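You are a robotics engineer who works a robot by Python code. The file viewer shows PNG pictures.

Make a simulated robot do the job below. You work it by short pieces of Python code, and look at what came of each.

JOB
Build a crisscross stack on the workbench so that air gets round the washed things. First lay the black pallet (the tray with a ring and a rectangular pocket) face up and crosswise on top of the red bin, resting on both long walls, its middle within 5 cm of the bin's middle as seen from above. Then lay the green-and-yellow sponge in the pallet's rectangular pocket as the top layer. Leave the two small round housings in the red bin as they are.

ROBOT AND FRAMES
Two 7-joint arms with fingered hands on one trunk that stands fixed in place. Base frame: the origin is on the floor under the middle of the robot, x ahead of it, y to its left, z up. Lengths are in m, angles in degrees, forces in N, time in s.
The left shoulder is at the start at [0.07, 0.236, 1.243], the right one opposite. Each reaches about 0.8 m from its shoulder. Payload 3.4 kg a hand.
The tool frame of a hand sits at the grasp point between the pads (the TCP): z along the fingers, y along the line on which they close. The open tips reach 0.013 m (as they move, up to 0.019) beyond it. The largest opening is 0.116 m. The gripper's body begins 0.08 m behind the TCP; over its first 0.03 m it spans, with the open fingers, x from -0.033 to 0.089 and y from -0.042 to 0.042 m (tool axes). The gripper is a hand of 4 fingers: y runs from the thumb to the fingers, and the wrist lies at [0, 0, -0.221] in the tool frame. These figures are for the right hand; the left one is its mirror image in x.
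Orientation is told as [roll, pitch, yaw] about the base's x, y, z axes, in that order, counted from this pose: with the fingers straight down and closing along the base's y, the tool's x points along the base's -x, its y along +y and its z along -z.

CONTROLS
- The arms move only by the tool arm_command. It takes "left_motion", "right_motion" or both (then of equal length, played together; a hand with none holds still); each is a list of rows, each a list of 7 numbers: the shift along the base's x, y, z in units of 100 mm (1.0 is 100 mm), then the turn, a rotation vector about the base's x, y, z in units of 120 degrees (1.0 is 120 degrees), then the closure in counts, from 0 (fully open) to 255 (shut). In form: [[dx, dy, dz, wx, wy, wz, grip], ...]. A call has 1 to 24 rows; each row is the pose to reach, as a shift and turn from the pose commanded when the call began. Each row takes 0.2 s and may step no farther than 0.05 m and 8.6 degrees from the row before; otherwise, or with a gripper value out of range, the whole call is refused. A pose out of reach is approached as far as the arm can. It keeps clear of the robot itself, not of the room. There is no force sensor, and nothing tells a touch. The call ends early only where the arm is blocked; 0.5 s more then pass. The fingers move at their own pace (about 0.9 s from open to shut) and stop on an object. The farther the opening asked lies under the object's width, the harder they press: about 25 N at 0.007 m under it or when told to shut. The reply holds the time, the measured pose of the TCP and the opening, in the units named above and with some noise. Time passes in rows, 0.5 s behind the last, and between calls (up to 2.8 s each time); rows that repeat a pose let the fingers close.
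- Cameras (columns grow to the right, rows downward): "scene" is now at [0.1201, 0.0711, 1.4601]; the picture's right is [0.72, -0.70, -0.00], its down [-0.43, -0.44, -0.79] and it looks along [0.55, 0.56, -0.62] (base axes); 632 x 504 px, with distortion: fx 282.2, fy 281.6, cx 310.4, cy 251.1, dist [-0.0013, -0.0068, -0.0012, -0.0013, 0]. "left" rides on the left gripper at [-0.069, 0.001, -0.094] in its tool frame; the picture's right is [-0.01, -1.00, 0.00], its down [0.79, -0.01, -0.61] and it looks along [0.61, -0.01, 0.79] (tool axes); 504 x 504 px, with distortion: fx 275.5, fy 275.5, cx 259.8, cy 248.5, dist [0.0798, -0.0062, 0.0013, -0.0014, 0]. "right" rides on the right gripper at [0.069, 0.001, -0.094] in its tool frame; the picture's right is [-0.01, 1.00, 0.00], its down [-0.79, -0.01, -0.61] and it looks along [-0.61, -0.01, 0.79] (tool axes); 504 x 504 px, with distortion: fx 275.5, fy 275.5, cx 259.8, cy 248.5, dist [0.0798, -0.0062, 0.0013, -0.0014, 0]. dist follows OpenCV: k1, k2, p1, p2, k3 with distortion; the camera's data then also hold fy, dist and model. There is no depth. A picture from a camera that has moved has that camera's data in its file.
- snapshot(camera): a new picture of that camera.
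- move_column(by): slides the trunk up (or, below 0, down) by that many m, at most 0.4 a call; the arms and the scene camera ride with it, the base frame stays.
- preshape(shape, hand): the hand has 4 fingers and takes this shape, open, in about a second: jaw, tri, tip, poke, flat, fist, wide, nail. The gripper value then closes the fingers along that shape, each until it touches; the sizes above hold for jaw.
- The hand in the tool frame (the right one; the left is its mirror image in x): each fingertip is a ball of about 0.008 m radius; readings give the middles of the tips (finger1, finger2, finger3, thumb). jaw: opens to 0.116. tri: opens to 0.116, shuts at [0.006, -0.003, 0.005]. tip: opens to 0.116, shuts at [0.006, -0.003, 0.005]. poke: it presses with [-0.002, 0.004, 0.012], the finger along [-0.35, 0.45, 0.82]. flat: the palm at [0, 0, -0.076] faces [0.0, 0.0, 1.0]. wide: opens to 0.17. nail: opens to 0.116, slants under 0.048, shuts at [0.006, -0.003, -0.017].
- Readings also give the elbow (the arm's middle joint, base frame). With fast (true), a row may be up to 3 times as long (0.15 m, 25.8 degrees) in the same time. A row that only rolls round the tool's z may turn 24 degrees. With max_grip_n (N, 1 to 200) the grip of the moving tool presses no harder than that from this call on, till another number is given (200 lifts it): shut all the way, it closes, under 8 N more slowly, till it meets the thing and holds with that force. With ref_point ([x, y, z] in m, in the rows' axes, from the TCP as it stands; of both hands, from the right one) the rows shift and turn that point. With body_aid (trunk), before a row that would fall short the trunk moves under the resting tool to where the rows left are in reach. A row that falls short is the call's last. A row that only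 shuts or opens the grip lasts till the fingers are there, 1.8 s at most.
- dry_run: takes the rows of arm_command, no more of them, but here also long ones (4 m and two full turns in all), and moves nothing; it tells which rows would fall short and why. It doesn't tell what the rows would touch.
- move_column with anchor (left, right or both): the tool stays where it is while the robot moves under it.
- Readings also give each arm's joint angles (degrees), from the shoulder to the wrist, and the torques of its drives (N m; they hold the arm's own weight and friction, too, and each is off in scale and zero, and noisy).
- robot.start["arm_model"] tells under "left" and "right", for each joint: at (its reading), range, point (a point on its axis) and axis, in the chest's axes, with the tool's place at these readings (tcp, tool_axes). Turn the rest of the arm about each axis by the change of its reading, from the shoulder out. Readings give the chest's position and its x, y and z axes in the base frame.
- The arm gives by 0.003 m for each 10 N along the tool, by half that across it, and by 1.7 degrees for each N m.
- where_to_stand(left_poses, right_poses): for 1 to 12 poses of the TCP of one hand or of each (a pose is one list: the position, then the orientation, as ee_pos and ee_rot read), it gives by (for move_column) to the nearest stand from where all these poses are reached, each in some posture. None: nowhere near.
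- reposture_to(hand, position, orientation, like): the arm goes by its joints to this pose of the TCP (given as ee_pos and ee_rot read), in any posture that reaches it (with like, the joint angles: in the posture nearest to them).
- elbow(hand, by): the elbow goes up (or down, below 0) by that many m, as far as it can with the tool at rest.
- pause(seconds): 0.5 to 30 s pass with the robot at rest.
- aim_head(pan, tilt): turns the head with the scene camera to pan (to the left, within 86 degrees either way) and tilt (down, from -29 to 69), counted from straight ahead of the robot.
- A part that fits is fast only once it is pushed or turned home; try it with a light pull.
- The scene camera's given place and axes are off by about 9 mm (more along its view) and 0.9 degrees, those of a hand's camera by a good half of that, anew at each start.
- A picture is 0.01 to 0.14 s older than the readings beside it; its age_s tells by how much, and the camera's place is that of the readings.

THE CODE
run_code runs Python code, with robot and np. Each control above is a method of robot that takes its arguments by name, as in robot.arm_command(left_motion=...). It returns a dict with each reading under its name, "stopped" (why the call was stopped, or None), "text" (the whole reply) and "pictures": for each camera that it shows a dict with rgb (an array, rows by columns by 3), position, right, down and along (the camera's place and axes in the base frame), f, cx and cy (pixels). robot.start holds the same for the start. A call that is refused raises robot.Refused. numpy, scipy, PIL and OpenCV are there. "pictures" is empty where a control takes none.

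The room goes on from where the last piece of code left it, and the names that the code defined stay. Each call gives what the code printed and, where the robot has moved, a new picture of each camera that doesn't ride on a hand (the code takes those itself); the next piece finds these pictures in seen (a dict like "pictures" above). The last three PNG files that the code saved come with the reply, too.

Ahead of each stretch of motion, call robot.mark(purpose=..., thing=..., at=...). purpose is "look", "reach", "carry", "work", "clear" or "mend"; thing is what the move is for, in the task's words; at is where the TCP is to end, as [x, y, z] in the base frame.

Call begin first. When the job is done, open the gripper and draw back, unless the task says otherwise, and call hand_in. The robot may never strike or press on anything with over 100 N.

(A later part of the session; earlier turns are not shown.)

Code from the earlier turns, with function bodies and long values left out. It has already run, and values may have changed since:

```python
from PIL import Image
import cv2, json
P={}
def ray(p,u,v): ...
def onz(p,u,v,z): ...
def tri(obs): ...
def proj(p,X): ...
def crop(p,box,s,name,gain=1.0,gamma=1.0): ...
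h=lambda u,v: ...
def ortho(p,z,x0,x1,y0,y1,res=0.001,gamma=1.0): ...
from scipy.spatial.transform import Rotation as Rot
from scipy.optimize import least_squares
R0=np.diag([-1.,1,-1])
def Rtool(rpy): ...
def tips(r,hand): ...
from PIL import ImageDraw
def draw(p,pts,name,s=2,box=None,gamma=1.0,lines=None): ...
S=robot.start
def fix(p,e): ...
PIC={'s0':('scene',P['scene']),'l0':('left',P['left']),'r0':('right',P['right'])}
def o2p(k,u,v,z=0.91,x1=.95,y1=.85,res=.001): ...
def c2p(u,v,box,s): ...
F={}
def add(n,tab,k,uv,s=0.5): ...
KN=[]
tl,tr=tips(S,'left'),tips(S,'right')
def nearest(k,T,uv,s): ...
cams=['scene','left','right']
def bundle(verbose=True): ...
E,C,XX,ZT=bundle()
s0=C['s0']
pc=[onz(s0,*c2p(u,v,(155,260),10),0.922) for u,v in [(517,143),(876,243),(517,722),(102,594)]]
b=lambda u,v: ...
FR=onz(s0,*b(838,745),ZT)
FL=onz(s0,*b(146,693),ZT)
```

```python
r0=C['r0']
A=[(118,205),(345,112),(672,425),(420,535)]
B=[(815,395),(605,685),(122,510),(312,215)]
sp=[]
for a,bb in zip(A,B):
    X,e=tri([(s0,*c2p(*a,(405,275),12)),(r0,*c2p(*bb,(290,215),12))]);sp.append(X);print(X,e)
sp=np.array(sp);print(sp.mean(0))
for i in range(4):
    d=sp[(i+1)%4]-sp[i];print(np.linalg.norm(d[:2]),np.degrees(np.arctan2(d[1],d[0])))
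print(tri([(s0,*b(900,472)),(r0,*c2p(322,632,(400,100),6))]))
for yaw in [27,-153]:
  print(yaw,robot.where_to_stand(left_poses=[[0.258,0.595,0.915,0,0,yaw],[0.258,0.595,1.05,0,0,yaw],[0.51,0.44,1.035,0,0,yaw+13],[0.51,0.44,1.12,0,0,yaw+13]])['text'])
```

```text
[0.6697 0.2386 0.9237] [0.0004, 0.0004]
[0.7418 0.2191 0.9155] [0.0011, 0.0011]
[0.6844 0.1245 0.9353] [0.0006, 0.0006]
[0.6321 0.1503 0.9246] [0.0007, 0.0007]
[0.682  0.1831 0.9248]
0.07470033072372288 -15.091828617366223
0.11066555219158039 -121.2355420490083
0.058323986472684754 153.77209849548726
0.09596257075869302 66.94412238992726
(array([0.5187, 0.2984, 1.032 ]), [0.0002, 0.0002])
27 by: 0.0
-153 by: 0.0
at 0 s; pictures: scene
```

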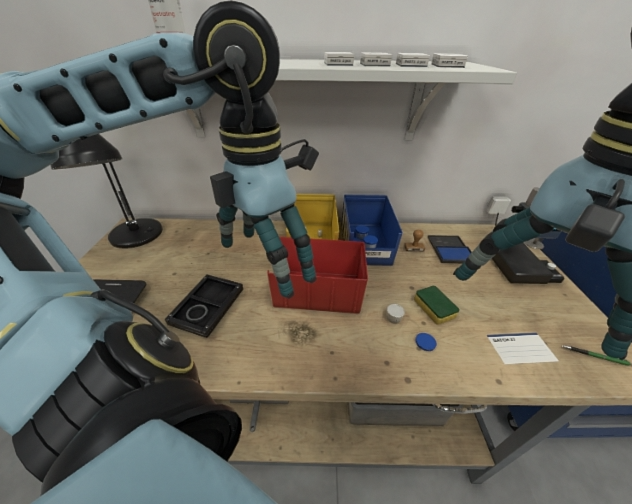

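```python
a=np.hstack([ortho(s0,0.926,0.60,0.76,0.10,0.26,0.0003),ortho(r0,0.926,0.60,0.76,0.10,0.26,0.0003)])
Image.fromarray(a).save('a.png')
a=np.hstack([ortho(s0,0.922,0.13,0.38,0.48,0.71,0.0003,0.6),ortho(C['l0'],0.922,0.13,0.38,0.48,0.71,0.0003,0.6)])
Image.fromarray(a).save('b.png')
def rows_to(cur_p,cur_R,way,grip):
    out=[]
    for (p,R),g in zip(way,np.broadcast_to(grip,len(way))):
        w=Rot.from_matrix(R@cur_R.T).as_rotvec(degrees=True)/120
        out.append([*((np.array(p)-cur_p)*10),*w,float(g)])
    return [[float(x) for x in r] for r in out]
Lp=np.array(S['left_ee_pos']);LR=Rtool(S['left_ee_rot'])
way=[([0.258,0.595,1.05],Rtool([0,0,27])),([0.258,0.595,0.91],Rtool([0,0,27])),([0.27,0.59,1.08],Rtool([0,0,27])),([0.51,0.44,1.08],Rtool([0,0,41])),([0.51,0.44,1.03],Rtool([0,0,41]))]
print(robot.dry_run(left_motion=rows_to(Lp,LR,way,0))['text'])
Rp=np.array(S['right_ee_pos']);RR=Rtool(S['right_ee_rot'])
for yaw in [67,-113]:
    way=[([0.68,0.183,1.05],Rtool([0,0,yaw])),([0.68,0.183,0.92],Rtool([0,0,yaw])),([0.68,0.183,1.12],Rtool([0,0,yaw])),([0.54,0.47,1.12],Rtool([0,0,yaw+64])),([0.54,0.47,1.06],Rtool([0,0,yaw+64]))]
    print('R',yaw,robot.dry_run(right_motion=rows_to(Rp,RR,way,0))['text'])
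    print('L',yaw,robot.dry_run(left_motion=rows_to(Lp,LR,way,0))['text'])
```

```text
every row is in reach
left fingertips at the last pose, as now bent (base frame): [[0.481, 0.501, 1.025], [0.452, 0.476, 1.025], [0.539, 0.377, 1.025], [0.567, 0.402, 1.025]]
R 67 right hand would fall short: row 1, 2, 3, 4, 5 (row 1: joint 2 at its end (1 is at the shoulder); short by 0.231 m and 42.0 degrees; no clear posture reaches the last pose from here; with body_aid the robot looks for a place from which the rows are in reach)
right fingertips at the last pose, as now bent (base frame): [[0.5, 0.411, 1.056], [0.475, 0.44, 1.056], [0.575, 0.526, 1.056], [0.6, 0.498, 1.056]]
L 67 left hand would fall short: row 1, 2, 3, 4 (row 1: joint 1, 2 at its end (1 is at the shoulder); short by 0.131 m and 18.0 degrees; another posture of the arm reaches the last pose; with body_aid the robot looks for a place from which the rows are in reach)
left fingertips at the last pose, as now bent (base frame): [[0.477, 0.44, 1.055], [0.502, 0.411, 1.055], [0.602, 0.498, 1.055], [0.577, 0.527, 1.055]]
R -113 right hand would fall short: row 1, 2, 3, 4, 5 (row 1: the arm would meet the robot's body; short by 0.226 m and 69.0 degrees; no clear posture reaches the last pose from here; with body_aid the robot looks for a place from which the rows are in reach)
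right fingertips at the last pose, as now bent (base frame): [[0.575, 0.526, 1.056], [0.6, 0.498, 1.056], [0.5, 0.411, 1.056], [0.475, 0.44, 1.056]]
L -113 left hand would fall short: row 1, 2, 3, 4 (row 1: joint 1, 2 at its end (1 is at the shoulder); short by 0.131 m and 31.0 degrees; another posture of the arm reaches the last pose; with body_aid the robot looks for a place from which the rows are in reach)
left fingertips at the last pose, as now bent (base frame): [[0.602, 0.498, 1.055], [0.577, 0.527, 1.055], [0.477, 0.44, 1.055], [0.502, 0.411, 1.055]]
at 0 s; pictures: scene, a.png, b.png
```

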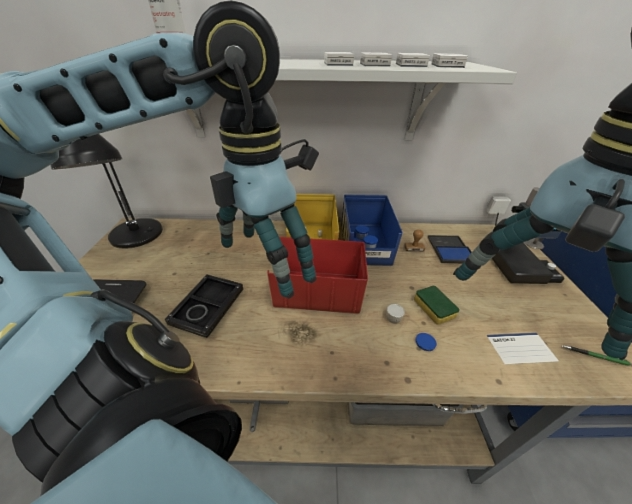

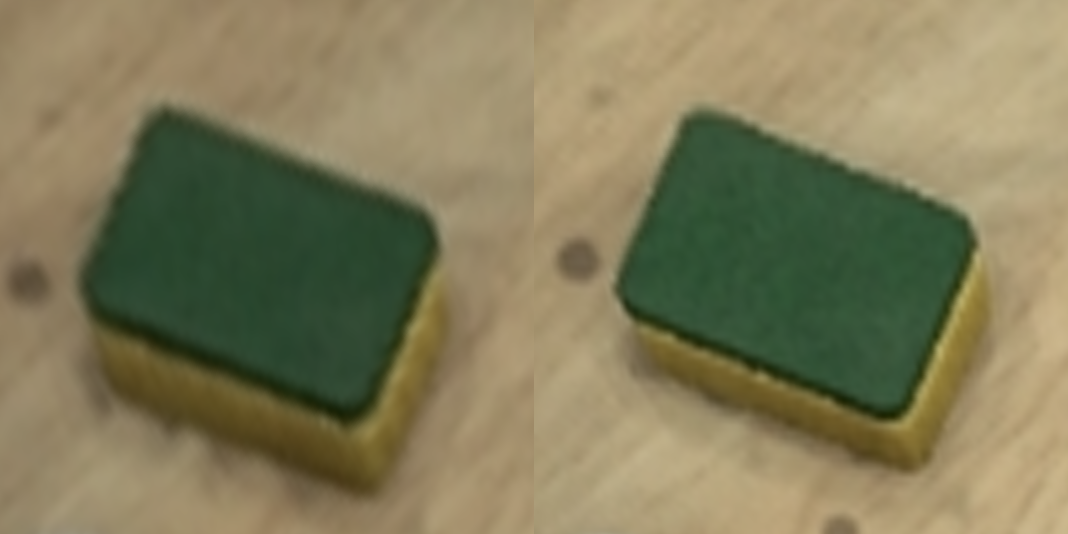

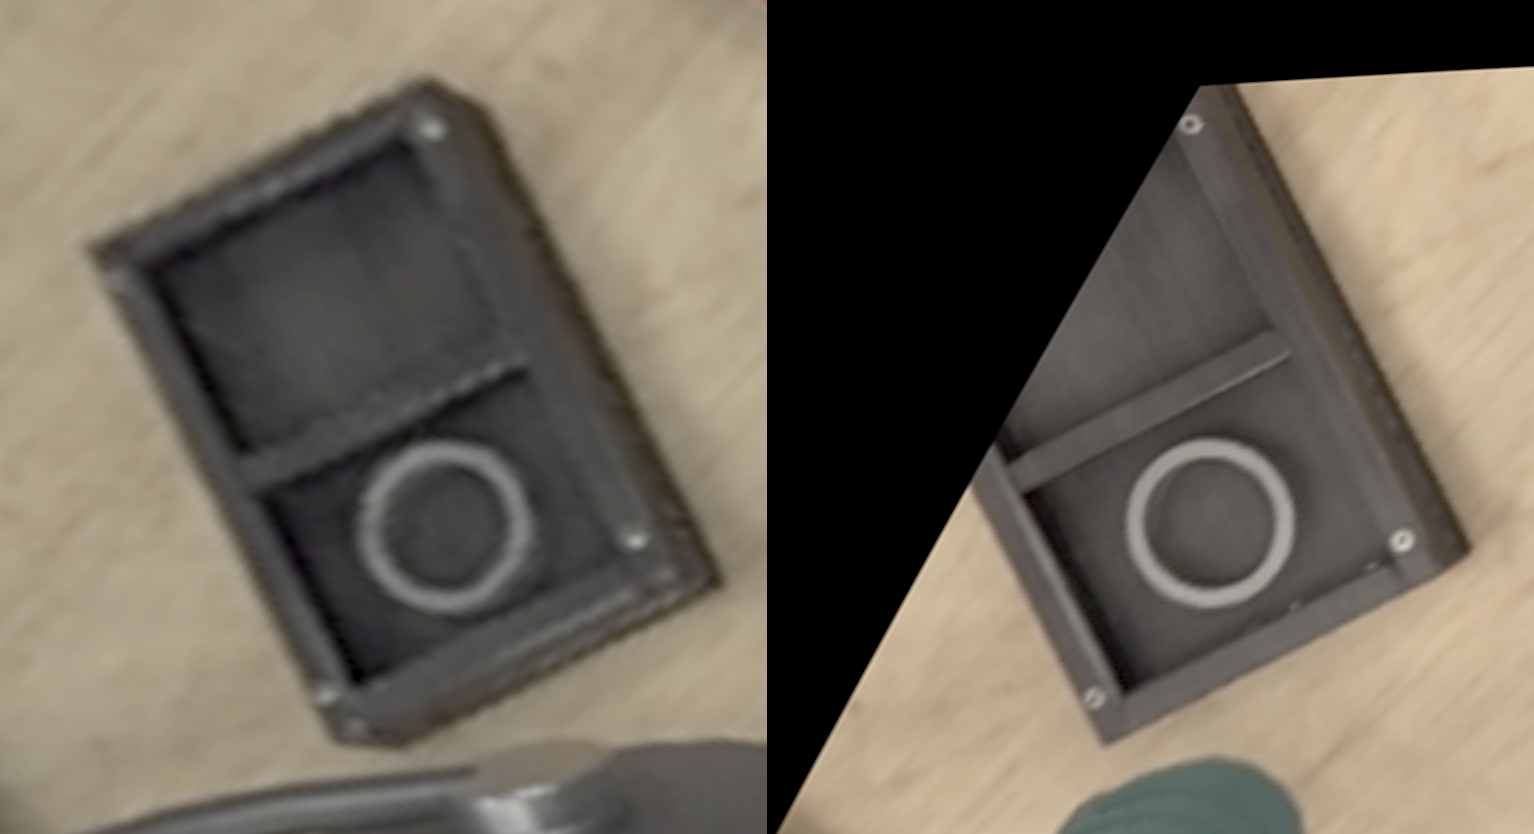

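```python
for t in [0,8,10,12,15,18,22,26]:
    print(t,robot.where_to_stand(left_poses=[[0.681,0.182,0.92,0,-t,-22],[0.681,0.182,1.0,0,-t,-22],[0.54,0.465,1.06,0,-t,41]])['text'])
print(Rtool([0,-15,-22]))
w1=onz(s0,*h(360,438),ZT);w2=onz(s0,*h(950,447),ZT);print('back edge',w1,w2)
f1=onz(s0,*h(420,784),ZT);f2=onz(s0,*h(1200,797),ZT);print('front edge',f1,f2)
n=np.array([w2[1]-w1[1],w1[0]-w2[0],0]);n/=-np.linalg.norm(n);print(n,n@w1,n@f1,n@[0.54,0.465,0])
def onplane(p,u,v,n,c):
    o,d=ray(p,u,v);return o+d*(c-n@o)/(n@d)
for c in [n@w1,n@w1+0.05]:
    X=onplane(s0,*h(930,122),n,c);print('shelf back',X,'front',onz(s0,*h(1032,146),X[2]),n@onz(s0,*h(1032,146),X[2]))
print('lamp',onz(s0,*h(270,468),ZT+0.01))
```

```text
0 by: None
8 by: None
10 by: None
12 by: None
15 by: None
18 by: None
22 by: -0.1
26 by: -0.1
[[-0.8956  0.3746  0.24  ]
 [ 0.3618  0.9272 -0.097 ]
 [-0.2588  0.     -0.9659]]
back edge [0.3908 1.0588 0.8984] [1.1757 0.2699 0.8984]
front edge [0.151  0.3902 0.8984] [ 0.7028 -0.1666  0.8984]
[ 0.7089  0.7053 -0.    ] 1.023799499510743 0.38222176714771033 0.7107748720037916
shelf back [1.0261 0.4202 1.4057] front [0.8588 0.2485 1.4057] 0.7840424170037996
shelf back [1.0769 0.44   1.4019] front [0.9003 0.2588 1.4019] 0.8207576955096778
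lamp [0.2316 1.0542 0.9084]
at 0 s; pictures: scene
```

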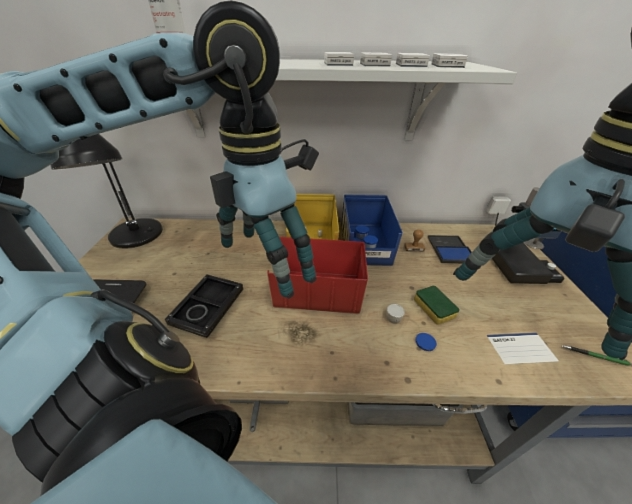

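```python
AM=robot.start['arm_model']
def fk(q,hand='left',dz=0):
    m=AM[hand];R=np.eye(3);t=np.zeros(3);pts=[]
    for i in range(7):
        ax=np.array(m['axis'][i]);ax/=np.linalg.norm(ax);p=np.array(m['point'][i])
        pts.append(R@p+t)
        Ri=Rot.from_rotvec(ax*np.radians(q[i]-m['at'][i])).as_matrix()
        t=t+R@(p-Ri@p);R=R@Ri
    Cx=np.array(S['chest axes']).T;c=np.array(S['chest position'])+[0,0,dz]
    return c+Cx@(R@np.array(m['tcp'])+t),Cx@R@np.array(m['tool_axes']).T,[c+Cx@p for p in pts]
def ik(p,Rd,q0,dz=0,hand='left'):
    lo,hi=np.array(AM[hand]['range']).T
    def f(q):
        a,R,_=fk(q,hand,dz)
        return np.concatenate([(a-p)*1000,Rot.from_matrix(R@Rd.T).as_rotvec(degrees=True)*5,(q-q0)*0.003])
    o=least_squares(f,np.clip(q0,lo+1.1,hi-1.1),bounds=(lo+1,hi-1))
    return o.x,np.linalg.norm(o.fun[:3]),np.linalg.norm(o.fun[3:6])/5
q0=np.array(S['left_joint angles'])
print(fk(q0)[:2])
for dz in [-0.1,-0.15]:
  for t in [8,12,15,18,22]:
    q,e,er=ik(np.array([0.681,0.182,0.92]),Rtool([0,-t,-22]),np.array([80,40,30,40,-44,90,-50.]),dz)
    print(dz,t,q.round(0),round(e,1),round(er,1))
for t in [10,12,14,16,18,20]:
    print(t,[robot.where_to_stand(left_poses=[p])['text'] for p in [[0.681,0.182,0.92,0,-t,-22],[0.665,0.187,0.97,0,-t,-22],[0.54,0.465,1.06,0,-t,41]]])
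```

```text
(array([0.2676, 0.3101, 1.2362]), array([[-1.    ,  0.0001,  0.0004],
       [ 0.0001,  1.    ,  0.0002],
       [-0.0004,  0.0002, -1.    ]]))
-0.1 8 [  87.    1.  -68.   11. -110.   83. -103.] 2.4 0.4
-0.1 12 [  79.   11.  -55.   33. -122.   86.  -95.] 0.0 0.0
-0.1 15 [  76.   15.  -55.   43. -122.   85.  -92.] 0.0 0.0
-0.1 18 [  73.   18.  -54.   50. -123.   84.  -89.] 0.0 0.0
-0.1 22 [  70.   22.  -52.   57. -124.   81.  -87.] 0.0 0.0
-0.15 8 [  92.    2.  -70.   11. -107.   88. -103.] 3.5 0.5
-0.15 12 [  85.   10.  -55.   32. -121.   91.  -95.] 0.0 0.0
-0.15 15 [  81.   15.  -54.   42. -121.   90.  -92.] 0.0 0.0
-0.15 18 [  79.   18.  -53.   49. -121.   89.  -89.] 0.0 0.0
-0.15 22 [  75.   22.  -52.   57. -122.   86.  -87.] 0.0 0.0
10 ['by: None', 'by: None', 'by: 0.0']
12 ['by: None', 'by: None', 'by: 0.0']
14 ['by: None', 'by: 0.0', 'by: 0.0']
16 ['by: None', 'by: 0.0', 'by: 0.0']
18 ['by: -0.1', 'by: 0.0', 'by: 0.0']
20 ['by: -0.1', 'by: 0.0', 'by: 0.0']
at 0 s; pictures: scene
```

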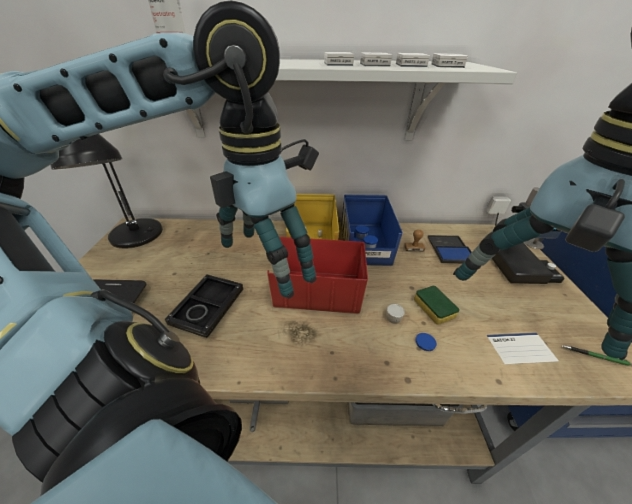

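```python
from scipy.spatial.transform import Slerp
from scipy.interpolate import PchipInterpolator
CMD={'p':np.array(S['left_ee_pos']),'R':Rtool([0,0,0.05]),'g':0}
def plan(way,n=None,g=None,step=0.04,ang=7.0,start=None):
    st=start or CMD
    ps=np.array([st['p']]+[np.array(w[0],float) for w in way]);Rs=[st['R']]+[w[1] for w in way]
    rv=np.array([Rot.from_matrix(R@st['R'].T).as_rotvec(degrees=True) for R in Rs])
    seg=np.maximum(np.linalg.norm(np.diff(ps,axis=0),axis=1)/step,np.linalg.norm(np.diff(rv,axis=0),axis=1)/ang)
    s=np.concatenate([[0],np.cumsum(seg)]);f=PchipInterpolator(s,np.hstack([ps,rv]))
    if n is None: n=int(np.ceil(s[-1]*1.25))+1
    while True:
        t=np.arange(1,n+1)/n;u=0.5*t+0.5*(3*t**2-2*t**3)
        Y=f(u*s[-1]);Z=np.vstack([np.hstack([ps[0],rv[0]]),Y])
        if np.linalg.norm(np.diff(Z[:,:3],axis=0),axis=1).max()<0.049 and np.linalg.norm(np.diff(Z[:,3:],axis=0),axis=1).max()<8.4: break
        n+=1
    g=st['g'] if g is None else g
    G=st['g']+(g-st['g'])*np.minimum(1,t*1.5)
    return [[*map(float,(y[:3]-ps[0])*10),*map(float,y[3:]/120),float(round(gg))] for y,gg in zip(Y,G)]
def show(r):
    for k in ['stopped','clock','left_ee_pos','left_ee_rot','left_opening','left_fingertips','left_joint angles','left_joint torques','left_elbow','chest position']: print(k,r.get(k))
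def run(rows,**kw):
    r=robot.arm_command(left_motion=rows,**kw)
    l=np.array(rows[-1]);CMD['p']=CMD['p']+l[:3]/10;CMD['R']=Rot.from_rotvec(l[3:6]*120,degrees=True).as_matrix()@CMD['R'];CMD['g']=l[6]
    show(r);print('cmd',CMD['p'],Rot.from_matrix(CMD['R']@R0).as_euler('xyz',degrees=True))
    if r['stopped'] or 'short' in r['text']: print(r['text'])
    return r
def snap(cam,key):
    r=robot.snapshot(camera=cam);PIC[key]=(cam,r['pictures'][cam]);C[key]=fix(PIC[key][1],E[cam]);return r
def big(key,name,s=2,gamma=1.0): draw(PIC[key][1],None,name,s,None,gamma)
robot.mark(purpose='reach',thing='black pallet',at=[0.258,0.595,0.912])
r=robot.preshape(shape='wide',hand='left');show(r)
rows=plan([([0.268,0.600,1.04],Rtool([0,0,27]))],g=35)
print(len(rows),robot.dry_run(left_motion=rows)['text'])
r=run(rows)
R1=snap('left','l1');snap('scene','s1');big('l1','a.png',2,0.8);big('s1','b.png')
```

```text
stopped None
clock 0.9
left_ee_pos [0.2682, 0.3116, 1.2353]
left_ee_rot [-0.1, 0.1, 0.1]
left_opening 0.168
left_fingertips [[-0.019, 0.0927, -0.0119], [0.0193, 0.0917, -0.0119], [0.0185, -0.0919, -0.0118], [-0.0188, -0.0943, -0.0134]]
left_joint angles [30.9, 117.4, 8.1, 129.2, -44.5, 103.1, -51.1]
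left_joint torques [2.56, 5.73, 3.35, -3.38, -0.06, -0.13, 0.04]
left_elbow [0.03, 0.478, 1.3699]
chest position [0.0027, 0.0016, 1.2436]
12 every row is in reach
left fingertips at the last pose, as now bent (base frame): [[0.243, 0.69, 1.052], [0.209, 0.672, 1.052], [0.293, 0.508, 1.052], [0.327, 0.524, 1.053]]
stopped None
clock 4.5
left_ee_pos [0.2702, 0.5983, 1.0384]
left_ee_rot [-0.1, -0.3, 26.8]
left_opening 0.1467
left_fingertips [[-0.0185, 0.0813, -0.0046], [0.0185, 0.081, -0.0046], [0.0185, -0.0813, -0.0044], [-0.0184, -0.0817, -0.0048]]
left_joint angles [49.2, 120.3, -64.6, 101.4, -72.8, 75.4, -79.8]
left_joint torques [1.98, 8.11, 5.26, -1.66, 0.01, -0.09, 0.03]
left_elbow [-0.0114, 0.4854, 1.3266]
chest position [0.0026, 0.0022, 1.2427]
cmd [0.268 0.6   1.04 ] [ 0.  0. 27.]
at 5 s; pictures: scene, a.png, b.png
```

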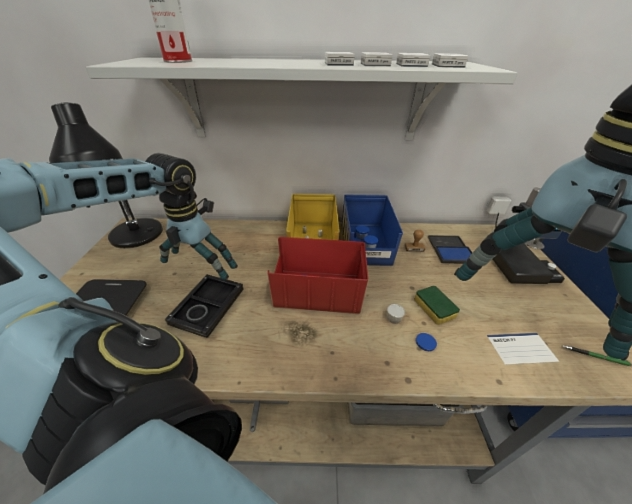

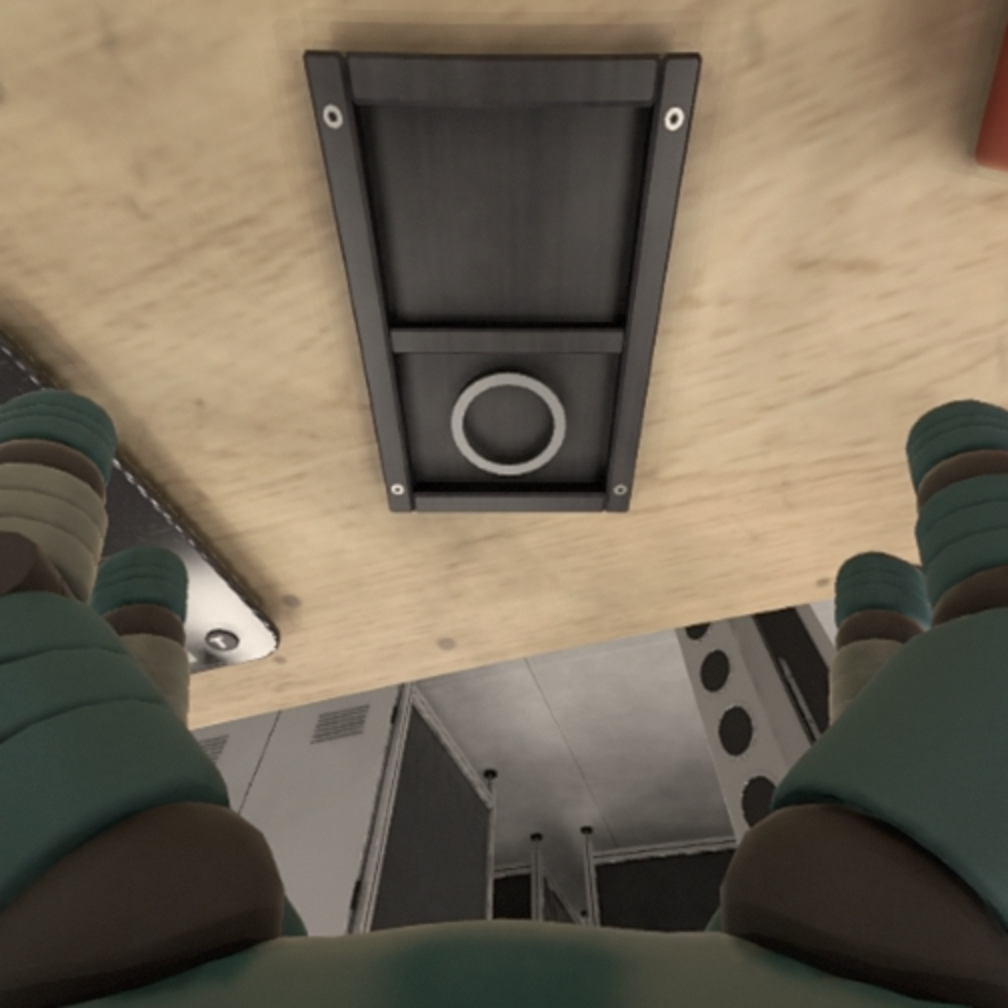

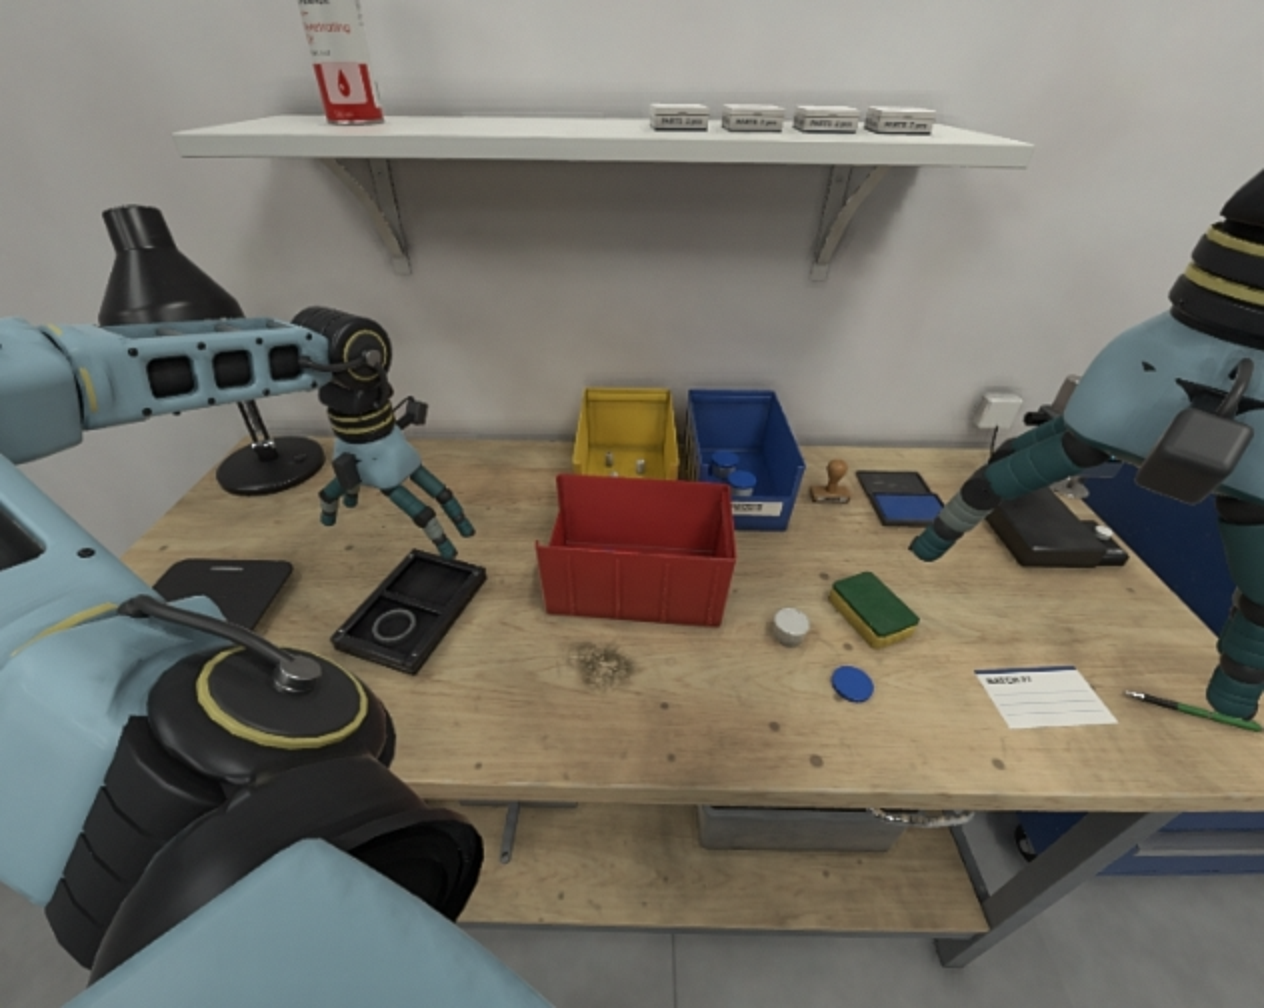

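```python
crop(PIC['s1'][1],(255,225,385,325),9,'a.png',1.2,0.8)
crop(PIC['l1'][1],(140,10,370,270),5,'b.png',1.0,0.6)
a=np.hstack([ortho(C[k],ZT,0.0,0.42,0.33,0.80,0.0008,1.0) for k in ['l0','l1','s1']])
Image.fromarray(a).save('c.png');print(a.shape)
```

```text
(525, 1764, 3)
at 5 s; pictures: a.png, b.png, c.png
```

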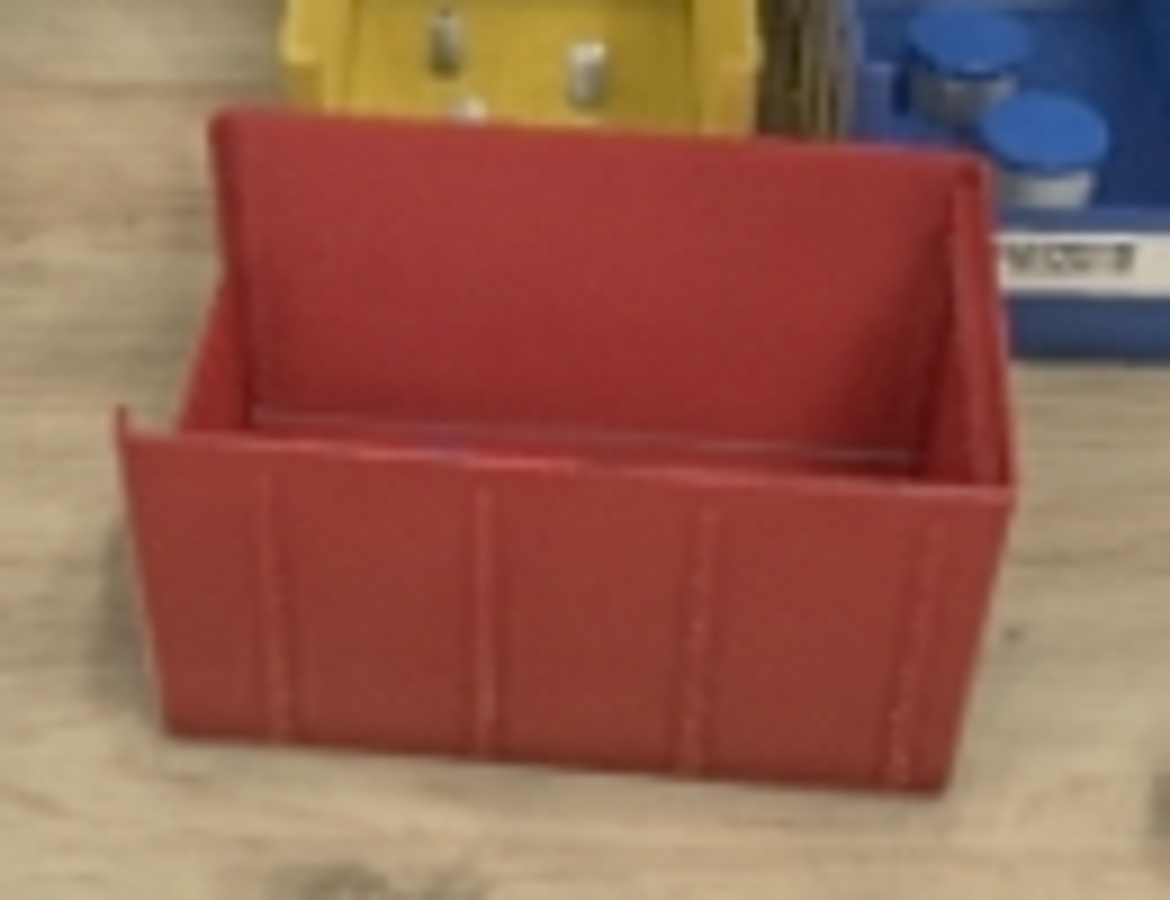

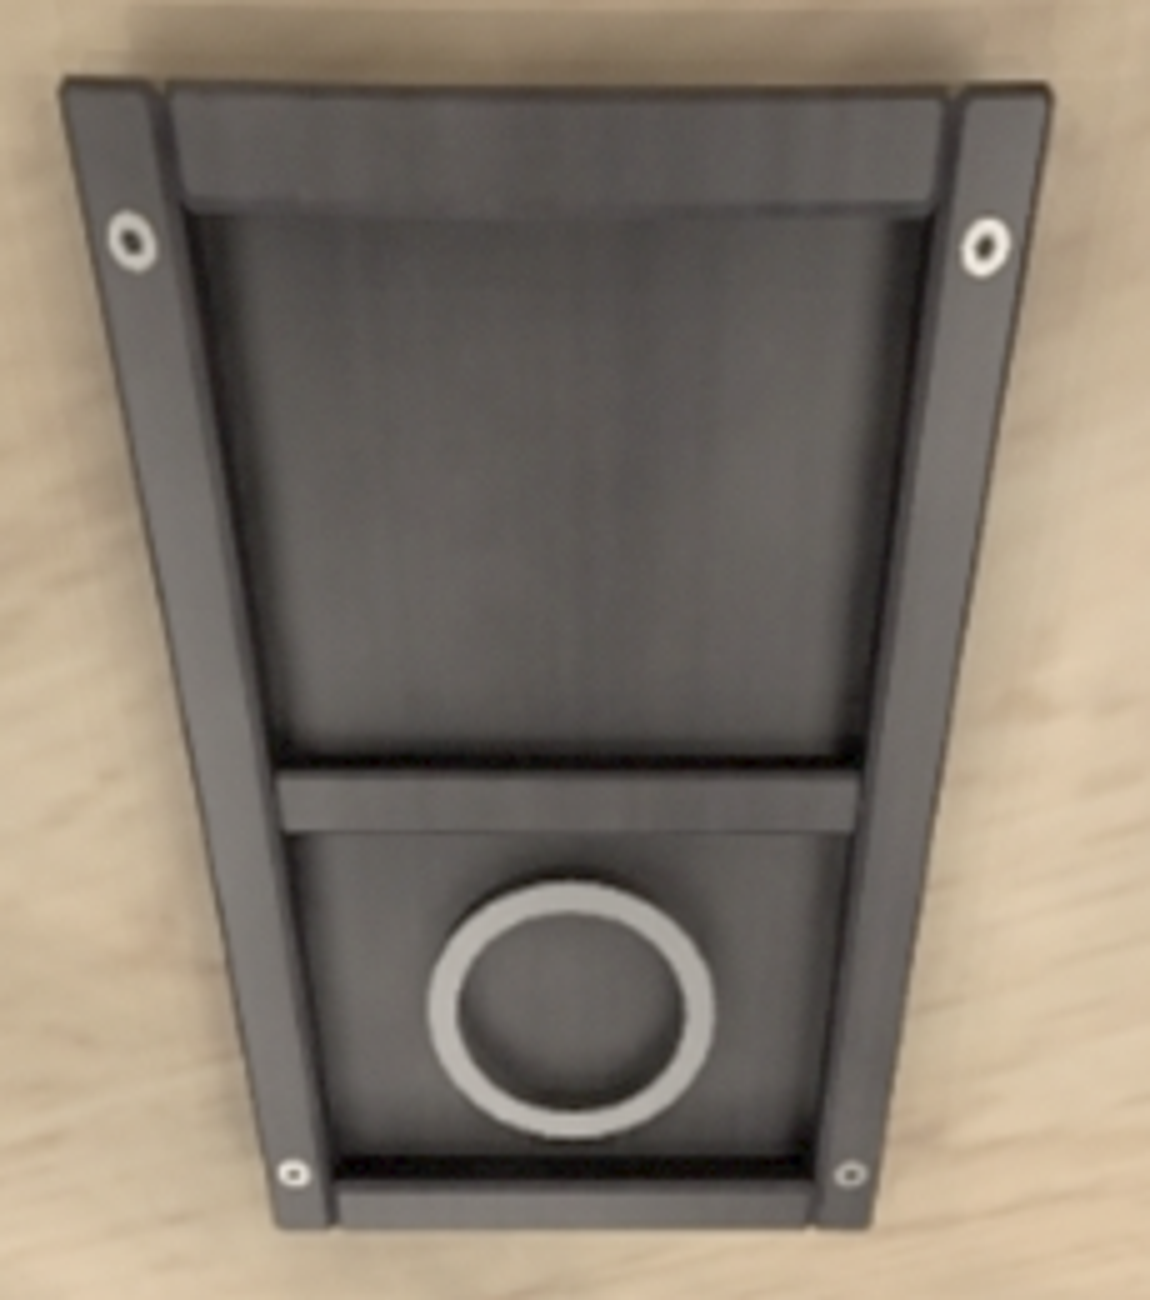

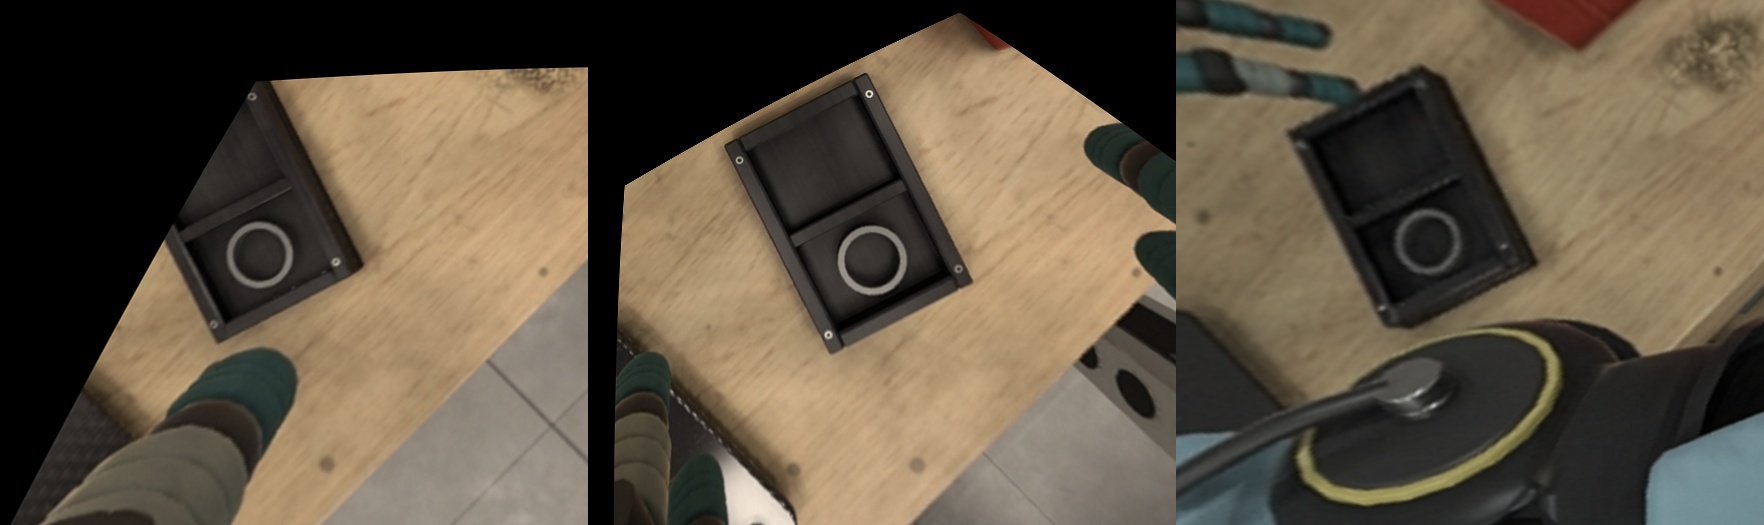

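```python
L1=lambda u,v:c2p(u,v,(140,10),5)
add('sc1',0,'l1',L1(850,1174),.3);add('sc2',0,'l1',L1(293,1173),.3);add('sc3',0,'l1',L1(986,246),.3);add('ring',0,'l1',L1(571,1003),1)
def oc(k,u,v,z,x1,y1,res): return tuple(proj(C[k],[x1-v*res,y1-u*res,z])[0])
add('k8',1,'l1',h(823,582));add('k10',1,'l1',h(446,643));add('k10',1,'l0',h(271,466))
add('k11',1,'l1',h(199,402),1);add('k11',1,'s0',oc('s1',1294-1176,328,ZT,.42,.8,.0008),5)
del F['k11']
for n in ['k1','k2','k3','k4','k5','k6','k7','k8','c1','c3']:
    uv=[o[1] for o in F[n][1] if o[0]=='s0'][0];add(n,1,'s1',uv,0.7)
t1=tips(R1,'left')
print(proj(C['s1'],t1)*2+.5)
E,C,XX,ZT=bundle()
```

```text
Traceback (most recent call last):
  File "code13", line 10, in <module>
    t1=tips(R1,'left')
  File "code4", line 7, in tips
    return np.array(r[hand+'_ee_pos'])+np.array(r[hand+'_fingertips'])@Rtool(r[hand+'_ee_rot']).T
                    ~^^^^^^^^^^^^^^^^
KeyError: 'left_ee_pos'
at 5 s; pictures: none, as the robot has not moved
```

```python
print(R1.keys()); R1=r
E,C,XX,ZT=bundle()
zp=np.mean([XX[n][2] for n in ['sc1','sc2','sc3']]);print('zp',zp)
l1=C['l1']
pc=np.array([onz(l1,*L1(u,v),zp) for u,v in [(60,76),(1055,83),(872,1229),(274,1229)]])
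print(pc,pc.mean(0))
for i in range(4):
    d=pc[(i+1)%4]-pc[i];print(np.linalg.norm(d[:2]),np.degrees(np.arctan2(d[1],d[0])))
pk=np.array([onz(l1,*L1(u,v),zp) for u,v in [(184,210),(936,215),(864,768),(274,768)]])
print(pk,pk.mean(0),pk.mean(0)-pc.mean(0))
for i in range(4):
    d=pk[(i+1)%4]-pk[i];print(np.linalg.norm(d[:2]),np.degrees(np.arctan2(d[1],d[0])))
s1=C['s1'];b=lambda u,v:c2p(u,v,(255,225),9)
FR=onz(s1,*b(946,795),ZT);FL=onz(s1,*b(165,738),ZT);print('bin bottom',FR,FL,np.linalg.norm(FR-FL),onz(l1,*h(975,163),ZT))
for z in [1.015,1.02,1.025,1.03]:
    Q=np.array([onz(s1,*b(u,v),z) for u,v in [(1015,490),(117,433),(212,108),(988,157)]]);print(z,Q[:,:2].tolist(),Q.mean(0),[np.linalg.norm(Q[i]-Q[i-1]).round(4) for i in range(4)])
```

```text
dict_keys(['stopped', 'text', 'taken', 'pictures'])
cost 8.686619976897704 table 0.9003776449119891 +- 0.001798034508283949
scene [-0.0015 -0.0015 -0.019 ] [-0.4462  0.1322 -0.3807]
left [ 0.0017 -0.0014 -0.0003] [ 0.4397 -0.1121  0.0873]
right [-0.0007  0.0009 -0.0038] [ 0.0507  0.5657 -0.1206]
k1 [0.4589 0.1269 0.9004] [('s0', [0.0, -0.0]), ('r0', [0.0, -0.0]), ('s1', [0.1, -0.0])]
k2 [0.4606 0.1796 0.9004] [('s0', [0.1, -0.0]), ('r0', [0.1, -0.1]), ('s1', [0.1, -0.0])]
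k3 [ 0.5923 -0.007   0.9004] [('s0', [-0.0, -0.0]), ('r0', [-0.0, -0.0]), ('s1', [0.0, -0.0])]
k4 [0.3929 0.2802 0.9004] [('s0', [-0.2, -0.0]), ('r0', [-0.1, 0.0]), ('s1', [-0.2, -0.0])]
k5 [0.3529 0.2346 0.9004] [('s0', [-0.1, -0.0]), ('r0', [0.0, -0.1]), ('l0', [0.1, -0.1]), ('s1', [-0.1, -0.0])]
k6 [0.6162 0.1768 0.9004] [('s0', [0.1, 0.0]), ('r0', [0.1, -0.0]), ('s1', [0.1, 0.0])]
k7 [0.7039 0.2605 0.9004] [('s0', [0.1, 0.2]), ('r0', [0.2, 0.1]), ('s1', [0.1, 0.1])]
c1 [0.6921 0.0525 0.9004] [('s0', [-0.0, 0.1]), ('r0', [0.0, 0.1]), ('s1', [-0.0, 0.1])]
c2 [ 0.7857 -0.0293  0.9004] [('s0', [-0.1, 0.0]), ('r0', [-0.1, 0.1])]
c3 [ 0.7371 -0.0839  0.9004] [('s0', [0.0, -0.1]), ('r0', [-0.1, -0.1]), ('s1', [-0.0, -0.0])]
c4 [ 0.6449 -0.0026  0.9004] [('s0', [-0.1, 0.0]), ('r0', [-0.1, 0.1])]
binFR [0.5249 0.3076 0.9003] [('s0', [0.2, 0.0]), ('r0', [0.1, -0.0])]
k8 [0.2042 0.3657 0.9006] [('l0', [0.0, 0.2]), ('s0', [0.1, 0.1]), ('l1', [-0.0, -0.3]), ('s1', [0.1, 0.1])]
k9 [0.262  0.2952 0.9004] [('l0', [0.0, 0.2]), ('s0', [0.2, -0.2])]
sc1 [0.2197 0.5187 0.9247] [('s0', [-0.1, -0.0]), ('l0', [0.0, -0.0]), ('l1', [0.0, -0.0])]
sc2 [0.1727 0.6109 0.9245] [('s0', [-0.2, 0.3]), ('l0', [-0.1, -0.2]), ('l1', [0.0, 0.0])]
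sc3 [0.3438 0.5816 0.9246] [('s0', [0.2, -0.4]), ('l0', [0.1, -0.0]), ('l1', [-0.0, 0.0])]
ring [0.2247 0.5797 0.9187] [('s0', [0.1, -0.1]), ('l0', [0.1, -0.2]), ('l1', [-0.4, 0.4])]
k10 [0.0513 0.5383 0.9003] [('l1', [0.2, 0.1]), ('l0', [-0.3, 0.1])]
zp 0.924615760191314
[[0.3076 0.6845 0.9246]
 [0.359  0.5837 0.9246]
 [0.2106 0.5077 0.9246]
 [0.1586 0.6096 0.9246]] [0.2589 0.5964 0.9246]
0.11315215465056369 -62.98733375291363
0.16673824756096375 -152.8990075398462
0.11439558752614842 117.00410430397784
0.16672387275922693 26.673684436486596
[[0.3026 0.6691 0.9246]
 [0.3435 0.5888 0.9246]
 [0.2846 0.559  0.9246]
 [0.2437 0.6387 0.9246]] [0.2936 0.6139 0.9246] [0.0347 0.0175 0.    ]
0.09010943426123617 -63.0027437042241
0.06606633598376926 -153.20289197852222
0.08955452698399549 117.16989855317624
0.0663365698398904 27.277556832257094
bin bottom [0.5268 0.3063 0.9004] [0.3799 0.4765 0.9004] 0.22485475381543296 [0.3791 0.4748 0.9004]
1.015 [[0.5350533991106348, 0.3071507383610747], [0.38108721185581024, 0.48441525823224696], [0.492344840567402, 0.5819890495184117], [0.646019677633451, 0.40051305686021954]] [0.5136 0.4435 1.015 ] [np.float64(0.145), np.float64(0.2348), np.float64(0.148), np.float64(0.2378)]
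1.02 [[0.5304018731583517, 0.3044846577416989], [0.37811668817927707, 0.4798138042258562], [0.48815960650287193, 0.5763222852115578], [0.6401566222534787, 0.39682764678504184]] [0.5092 0.4394 1.02  ] [np.float64(0.1434), np.float64(0.2322), np.float64(0.1464), np.float64(0.2352)]
1.025 [[0.5257503472060688, 0.30181857712232313], [0.375146164502744, 0.4752123502194657], [0.483974372438342, 0.5706555209047043], [0.6342935668735066, 0.3931422367098643]] [0.5048 0.4352 1.025 ] [np.float64(0.1419), np.float64(0.2297), np.float64(0.1448), np.float64(0.2326)]
1.03 [[0.5210988212537858, 0.29915249650294734], [0.37217564082621085, 0.47061089621307484], [0.4797891383738119, 0.5649887565978504], [0.6284305114935342, 0.3894568266346866]] [0.5004 0.4311 1.03  ] [np.float64(0.1403), np.float64(0.2271), np.float64(0.1431), np.float64(0.23)]
at 5 s; pictures: none, as the robot has not moved
```

```python
robot.mark(purpose='reach',thing='black pallet',at=[0.259,0.5964,0.917])
rows=plan([([0.260,0.597,0.96],Rtool([0,0,27])),([0.2589,0.5964,0.917],Rtool([0,0,27]))],g=45,step=0.03)
rows.append(rows[-1][:6]+[255.])
print(len(rows))
r=run(rows,max_grip_n=25);R2=r
snap('left','l2');snap('scene','s2');big('l2','a.png',2,0.7);crop(PIC['s2'][1],(140,220,270,350),8,'b.png',1.1,0.7)
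```

```text
8
stopped None
clock 8.0
left_ee_pos [0.2606, 0.5967, 0.9181]
left_ee_rot [0.0, -0.3, 26.8]
left_opening 0.1117
left_fingertips [[-0.019, 0.0668, 0.0047], [0.0186, 0.0675, 0.0037], [0.0188, -0.0633, 0.0044], [-0.02, -0.0628, 0.0044]]
left_joint angles [44.2, 112.9, -79.1, 99.9, -77.3, 55.9, -78.3]
left_joint torques [1.81, 8.04, 4.0, -0.8, 0.2, -0.15, 0.04]
left_elbow [0.0181, 0.4999, 1.3061]
chest position [0.0025, 0.0019, 1.2428]
cmd [0.2589 0.5964 0.917 ] [ 0.  0. 27.]
at 8 s; pictures: scene, a.png, b.png
```

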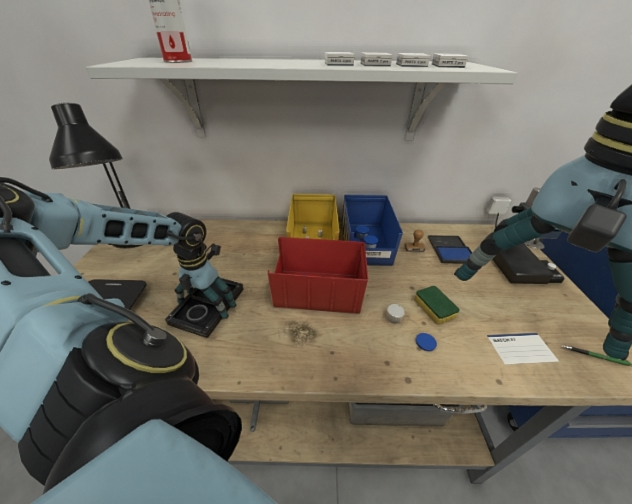

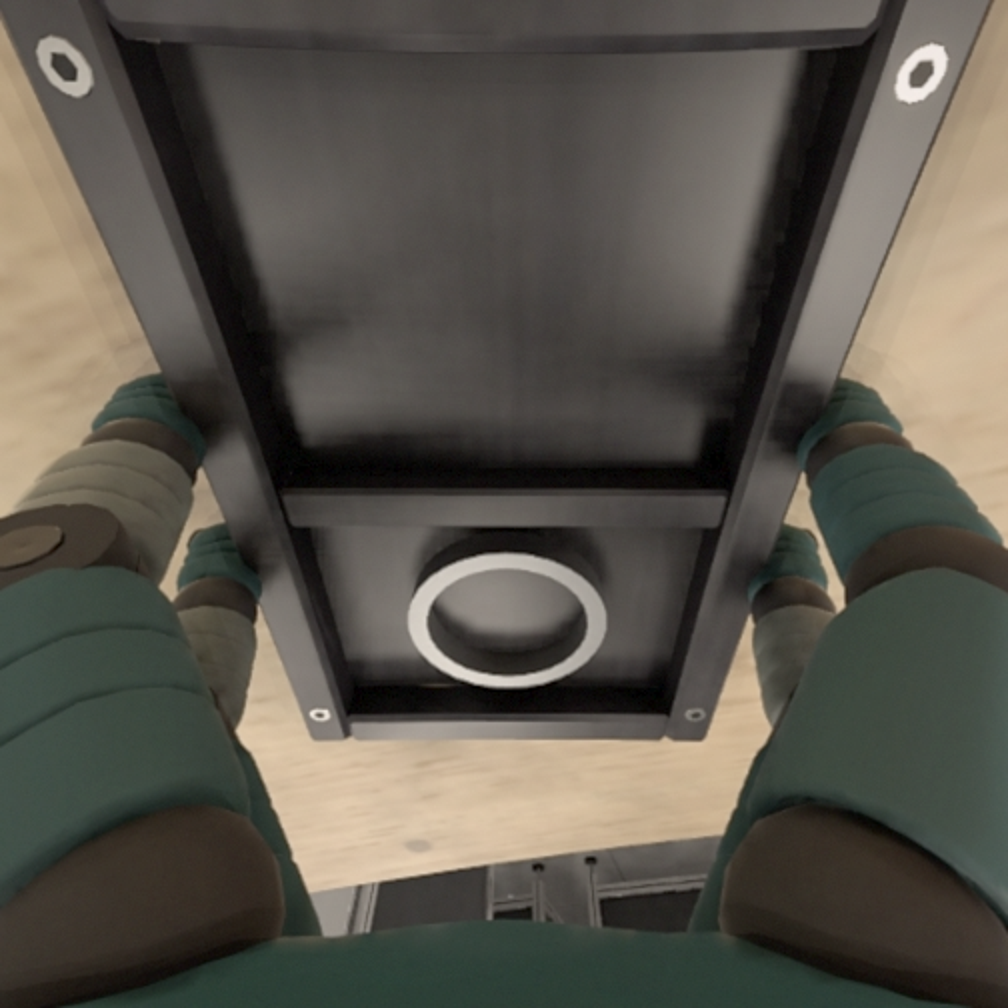

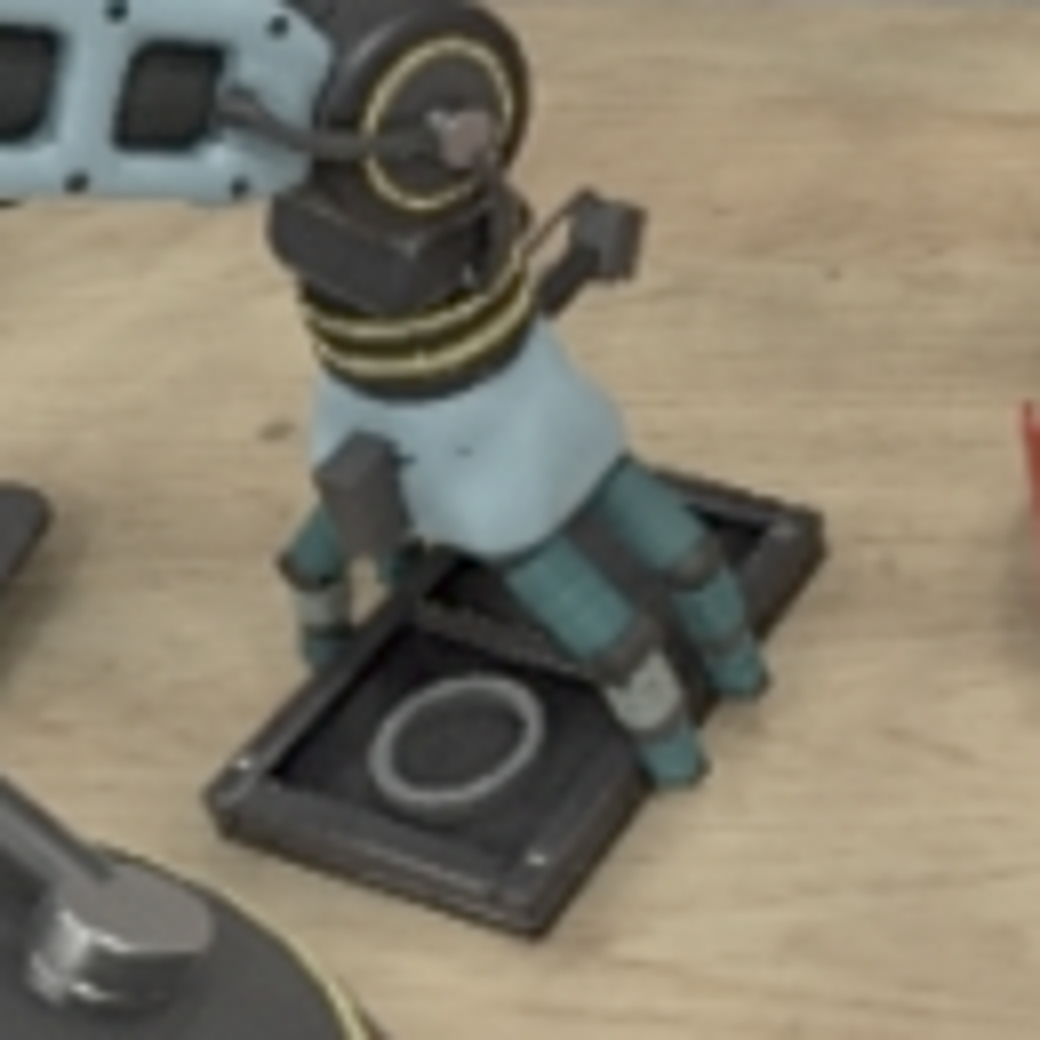

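```python
l2=C['l2']
for n,uv in [('sc1',(695,715)),('sc2',(320,715)),('sc3',(922,72))]:
    print(n,onz(l2,*h(*uv),zp),XX[n], tri([(l2,*h(*uv)),(l1,*[o[1] for o in F[n][1] if o[0]=='l1'][0])]))
print('sc4',onz(l2,*h(65,66),zp),onz(l1,*L1(132,241),zp))
print('near corners',onz(l2,*h(310,741),zp),onz(l2,*h(705,741),zp))
print('k10',onz(l2,*h(418,846),ZT))
def ortho2(p,c,yaw,z,hx,hy,res,gamma=1.0,gain=1.0):
    a=np.radians(yaw);ex=np.array([np.cos(a),np.sin(a),0]);ey=np.array([-np.sin(a),np.cos(a),0])
    xs=np.arange(hx,-hx-1e-9,-res);ys=np.arange(hy,-hy-1e-9,-res)
    X,Y=np.meshgrid(xs,ys,indexing='ij')
    W=np.array([c[0],c[1],z])+X.reshape(-1,1)*ex+Y.reshape(-1,1)*ey
    uv=proj(p,W).reshape(len(xs),len(ys),2).astype(np.float32)
    a=cv2.remap(p['rgb'],uv[...,0],uv[...,1],cv2.INTER_CUBIC)
    return (255*np.clip(gain*a/255.,0,1)**gamma).astype(np.uint8)
Image.fromarray(np.hstack([ortho2(C[k],pc.mean(0),27,0.924,0.1,0.07,0.0002,0.5) for k in ['l1','l2']])).save('a.png')
```

```text
sc1 [0.2197 0.5185 0.9246] [0.2197 0.5187 0.9247] (array([0.2197, 0.5186, 0.9247]), [0.0001, 0.0001])
sc2 [0.1731 0.6105 0.9246] [0.1727 0.6109 0.9245] (array([0.1726, 0.6107, 0.9243]), [0.0002, 0.0002])
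sc3 [0.3441 0.5817 0.9246] [0.3438 0.5816 0.9246] (array([0.3439, 0.5817, 0.9248]), [0.0001, 0.0001])
sc4 [0.297  0.6737 0.9246] [0.2968 0.6737 0.9246]
near corners [0.1594 0.6095 0.9246] [0.2106 0.5081 0.9246]
k10 [0.0514 0.5384 0.9004]
at 8 s; pictures: a.png
```

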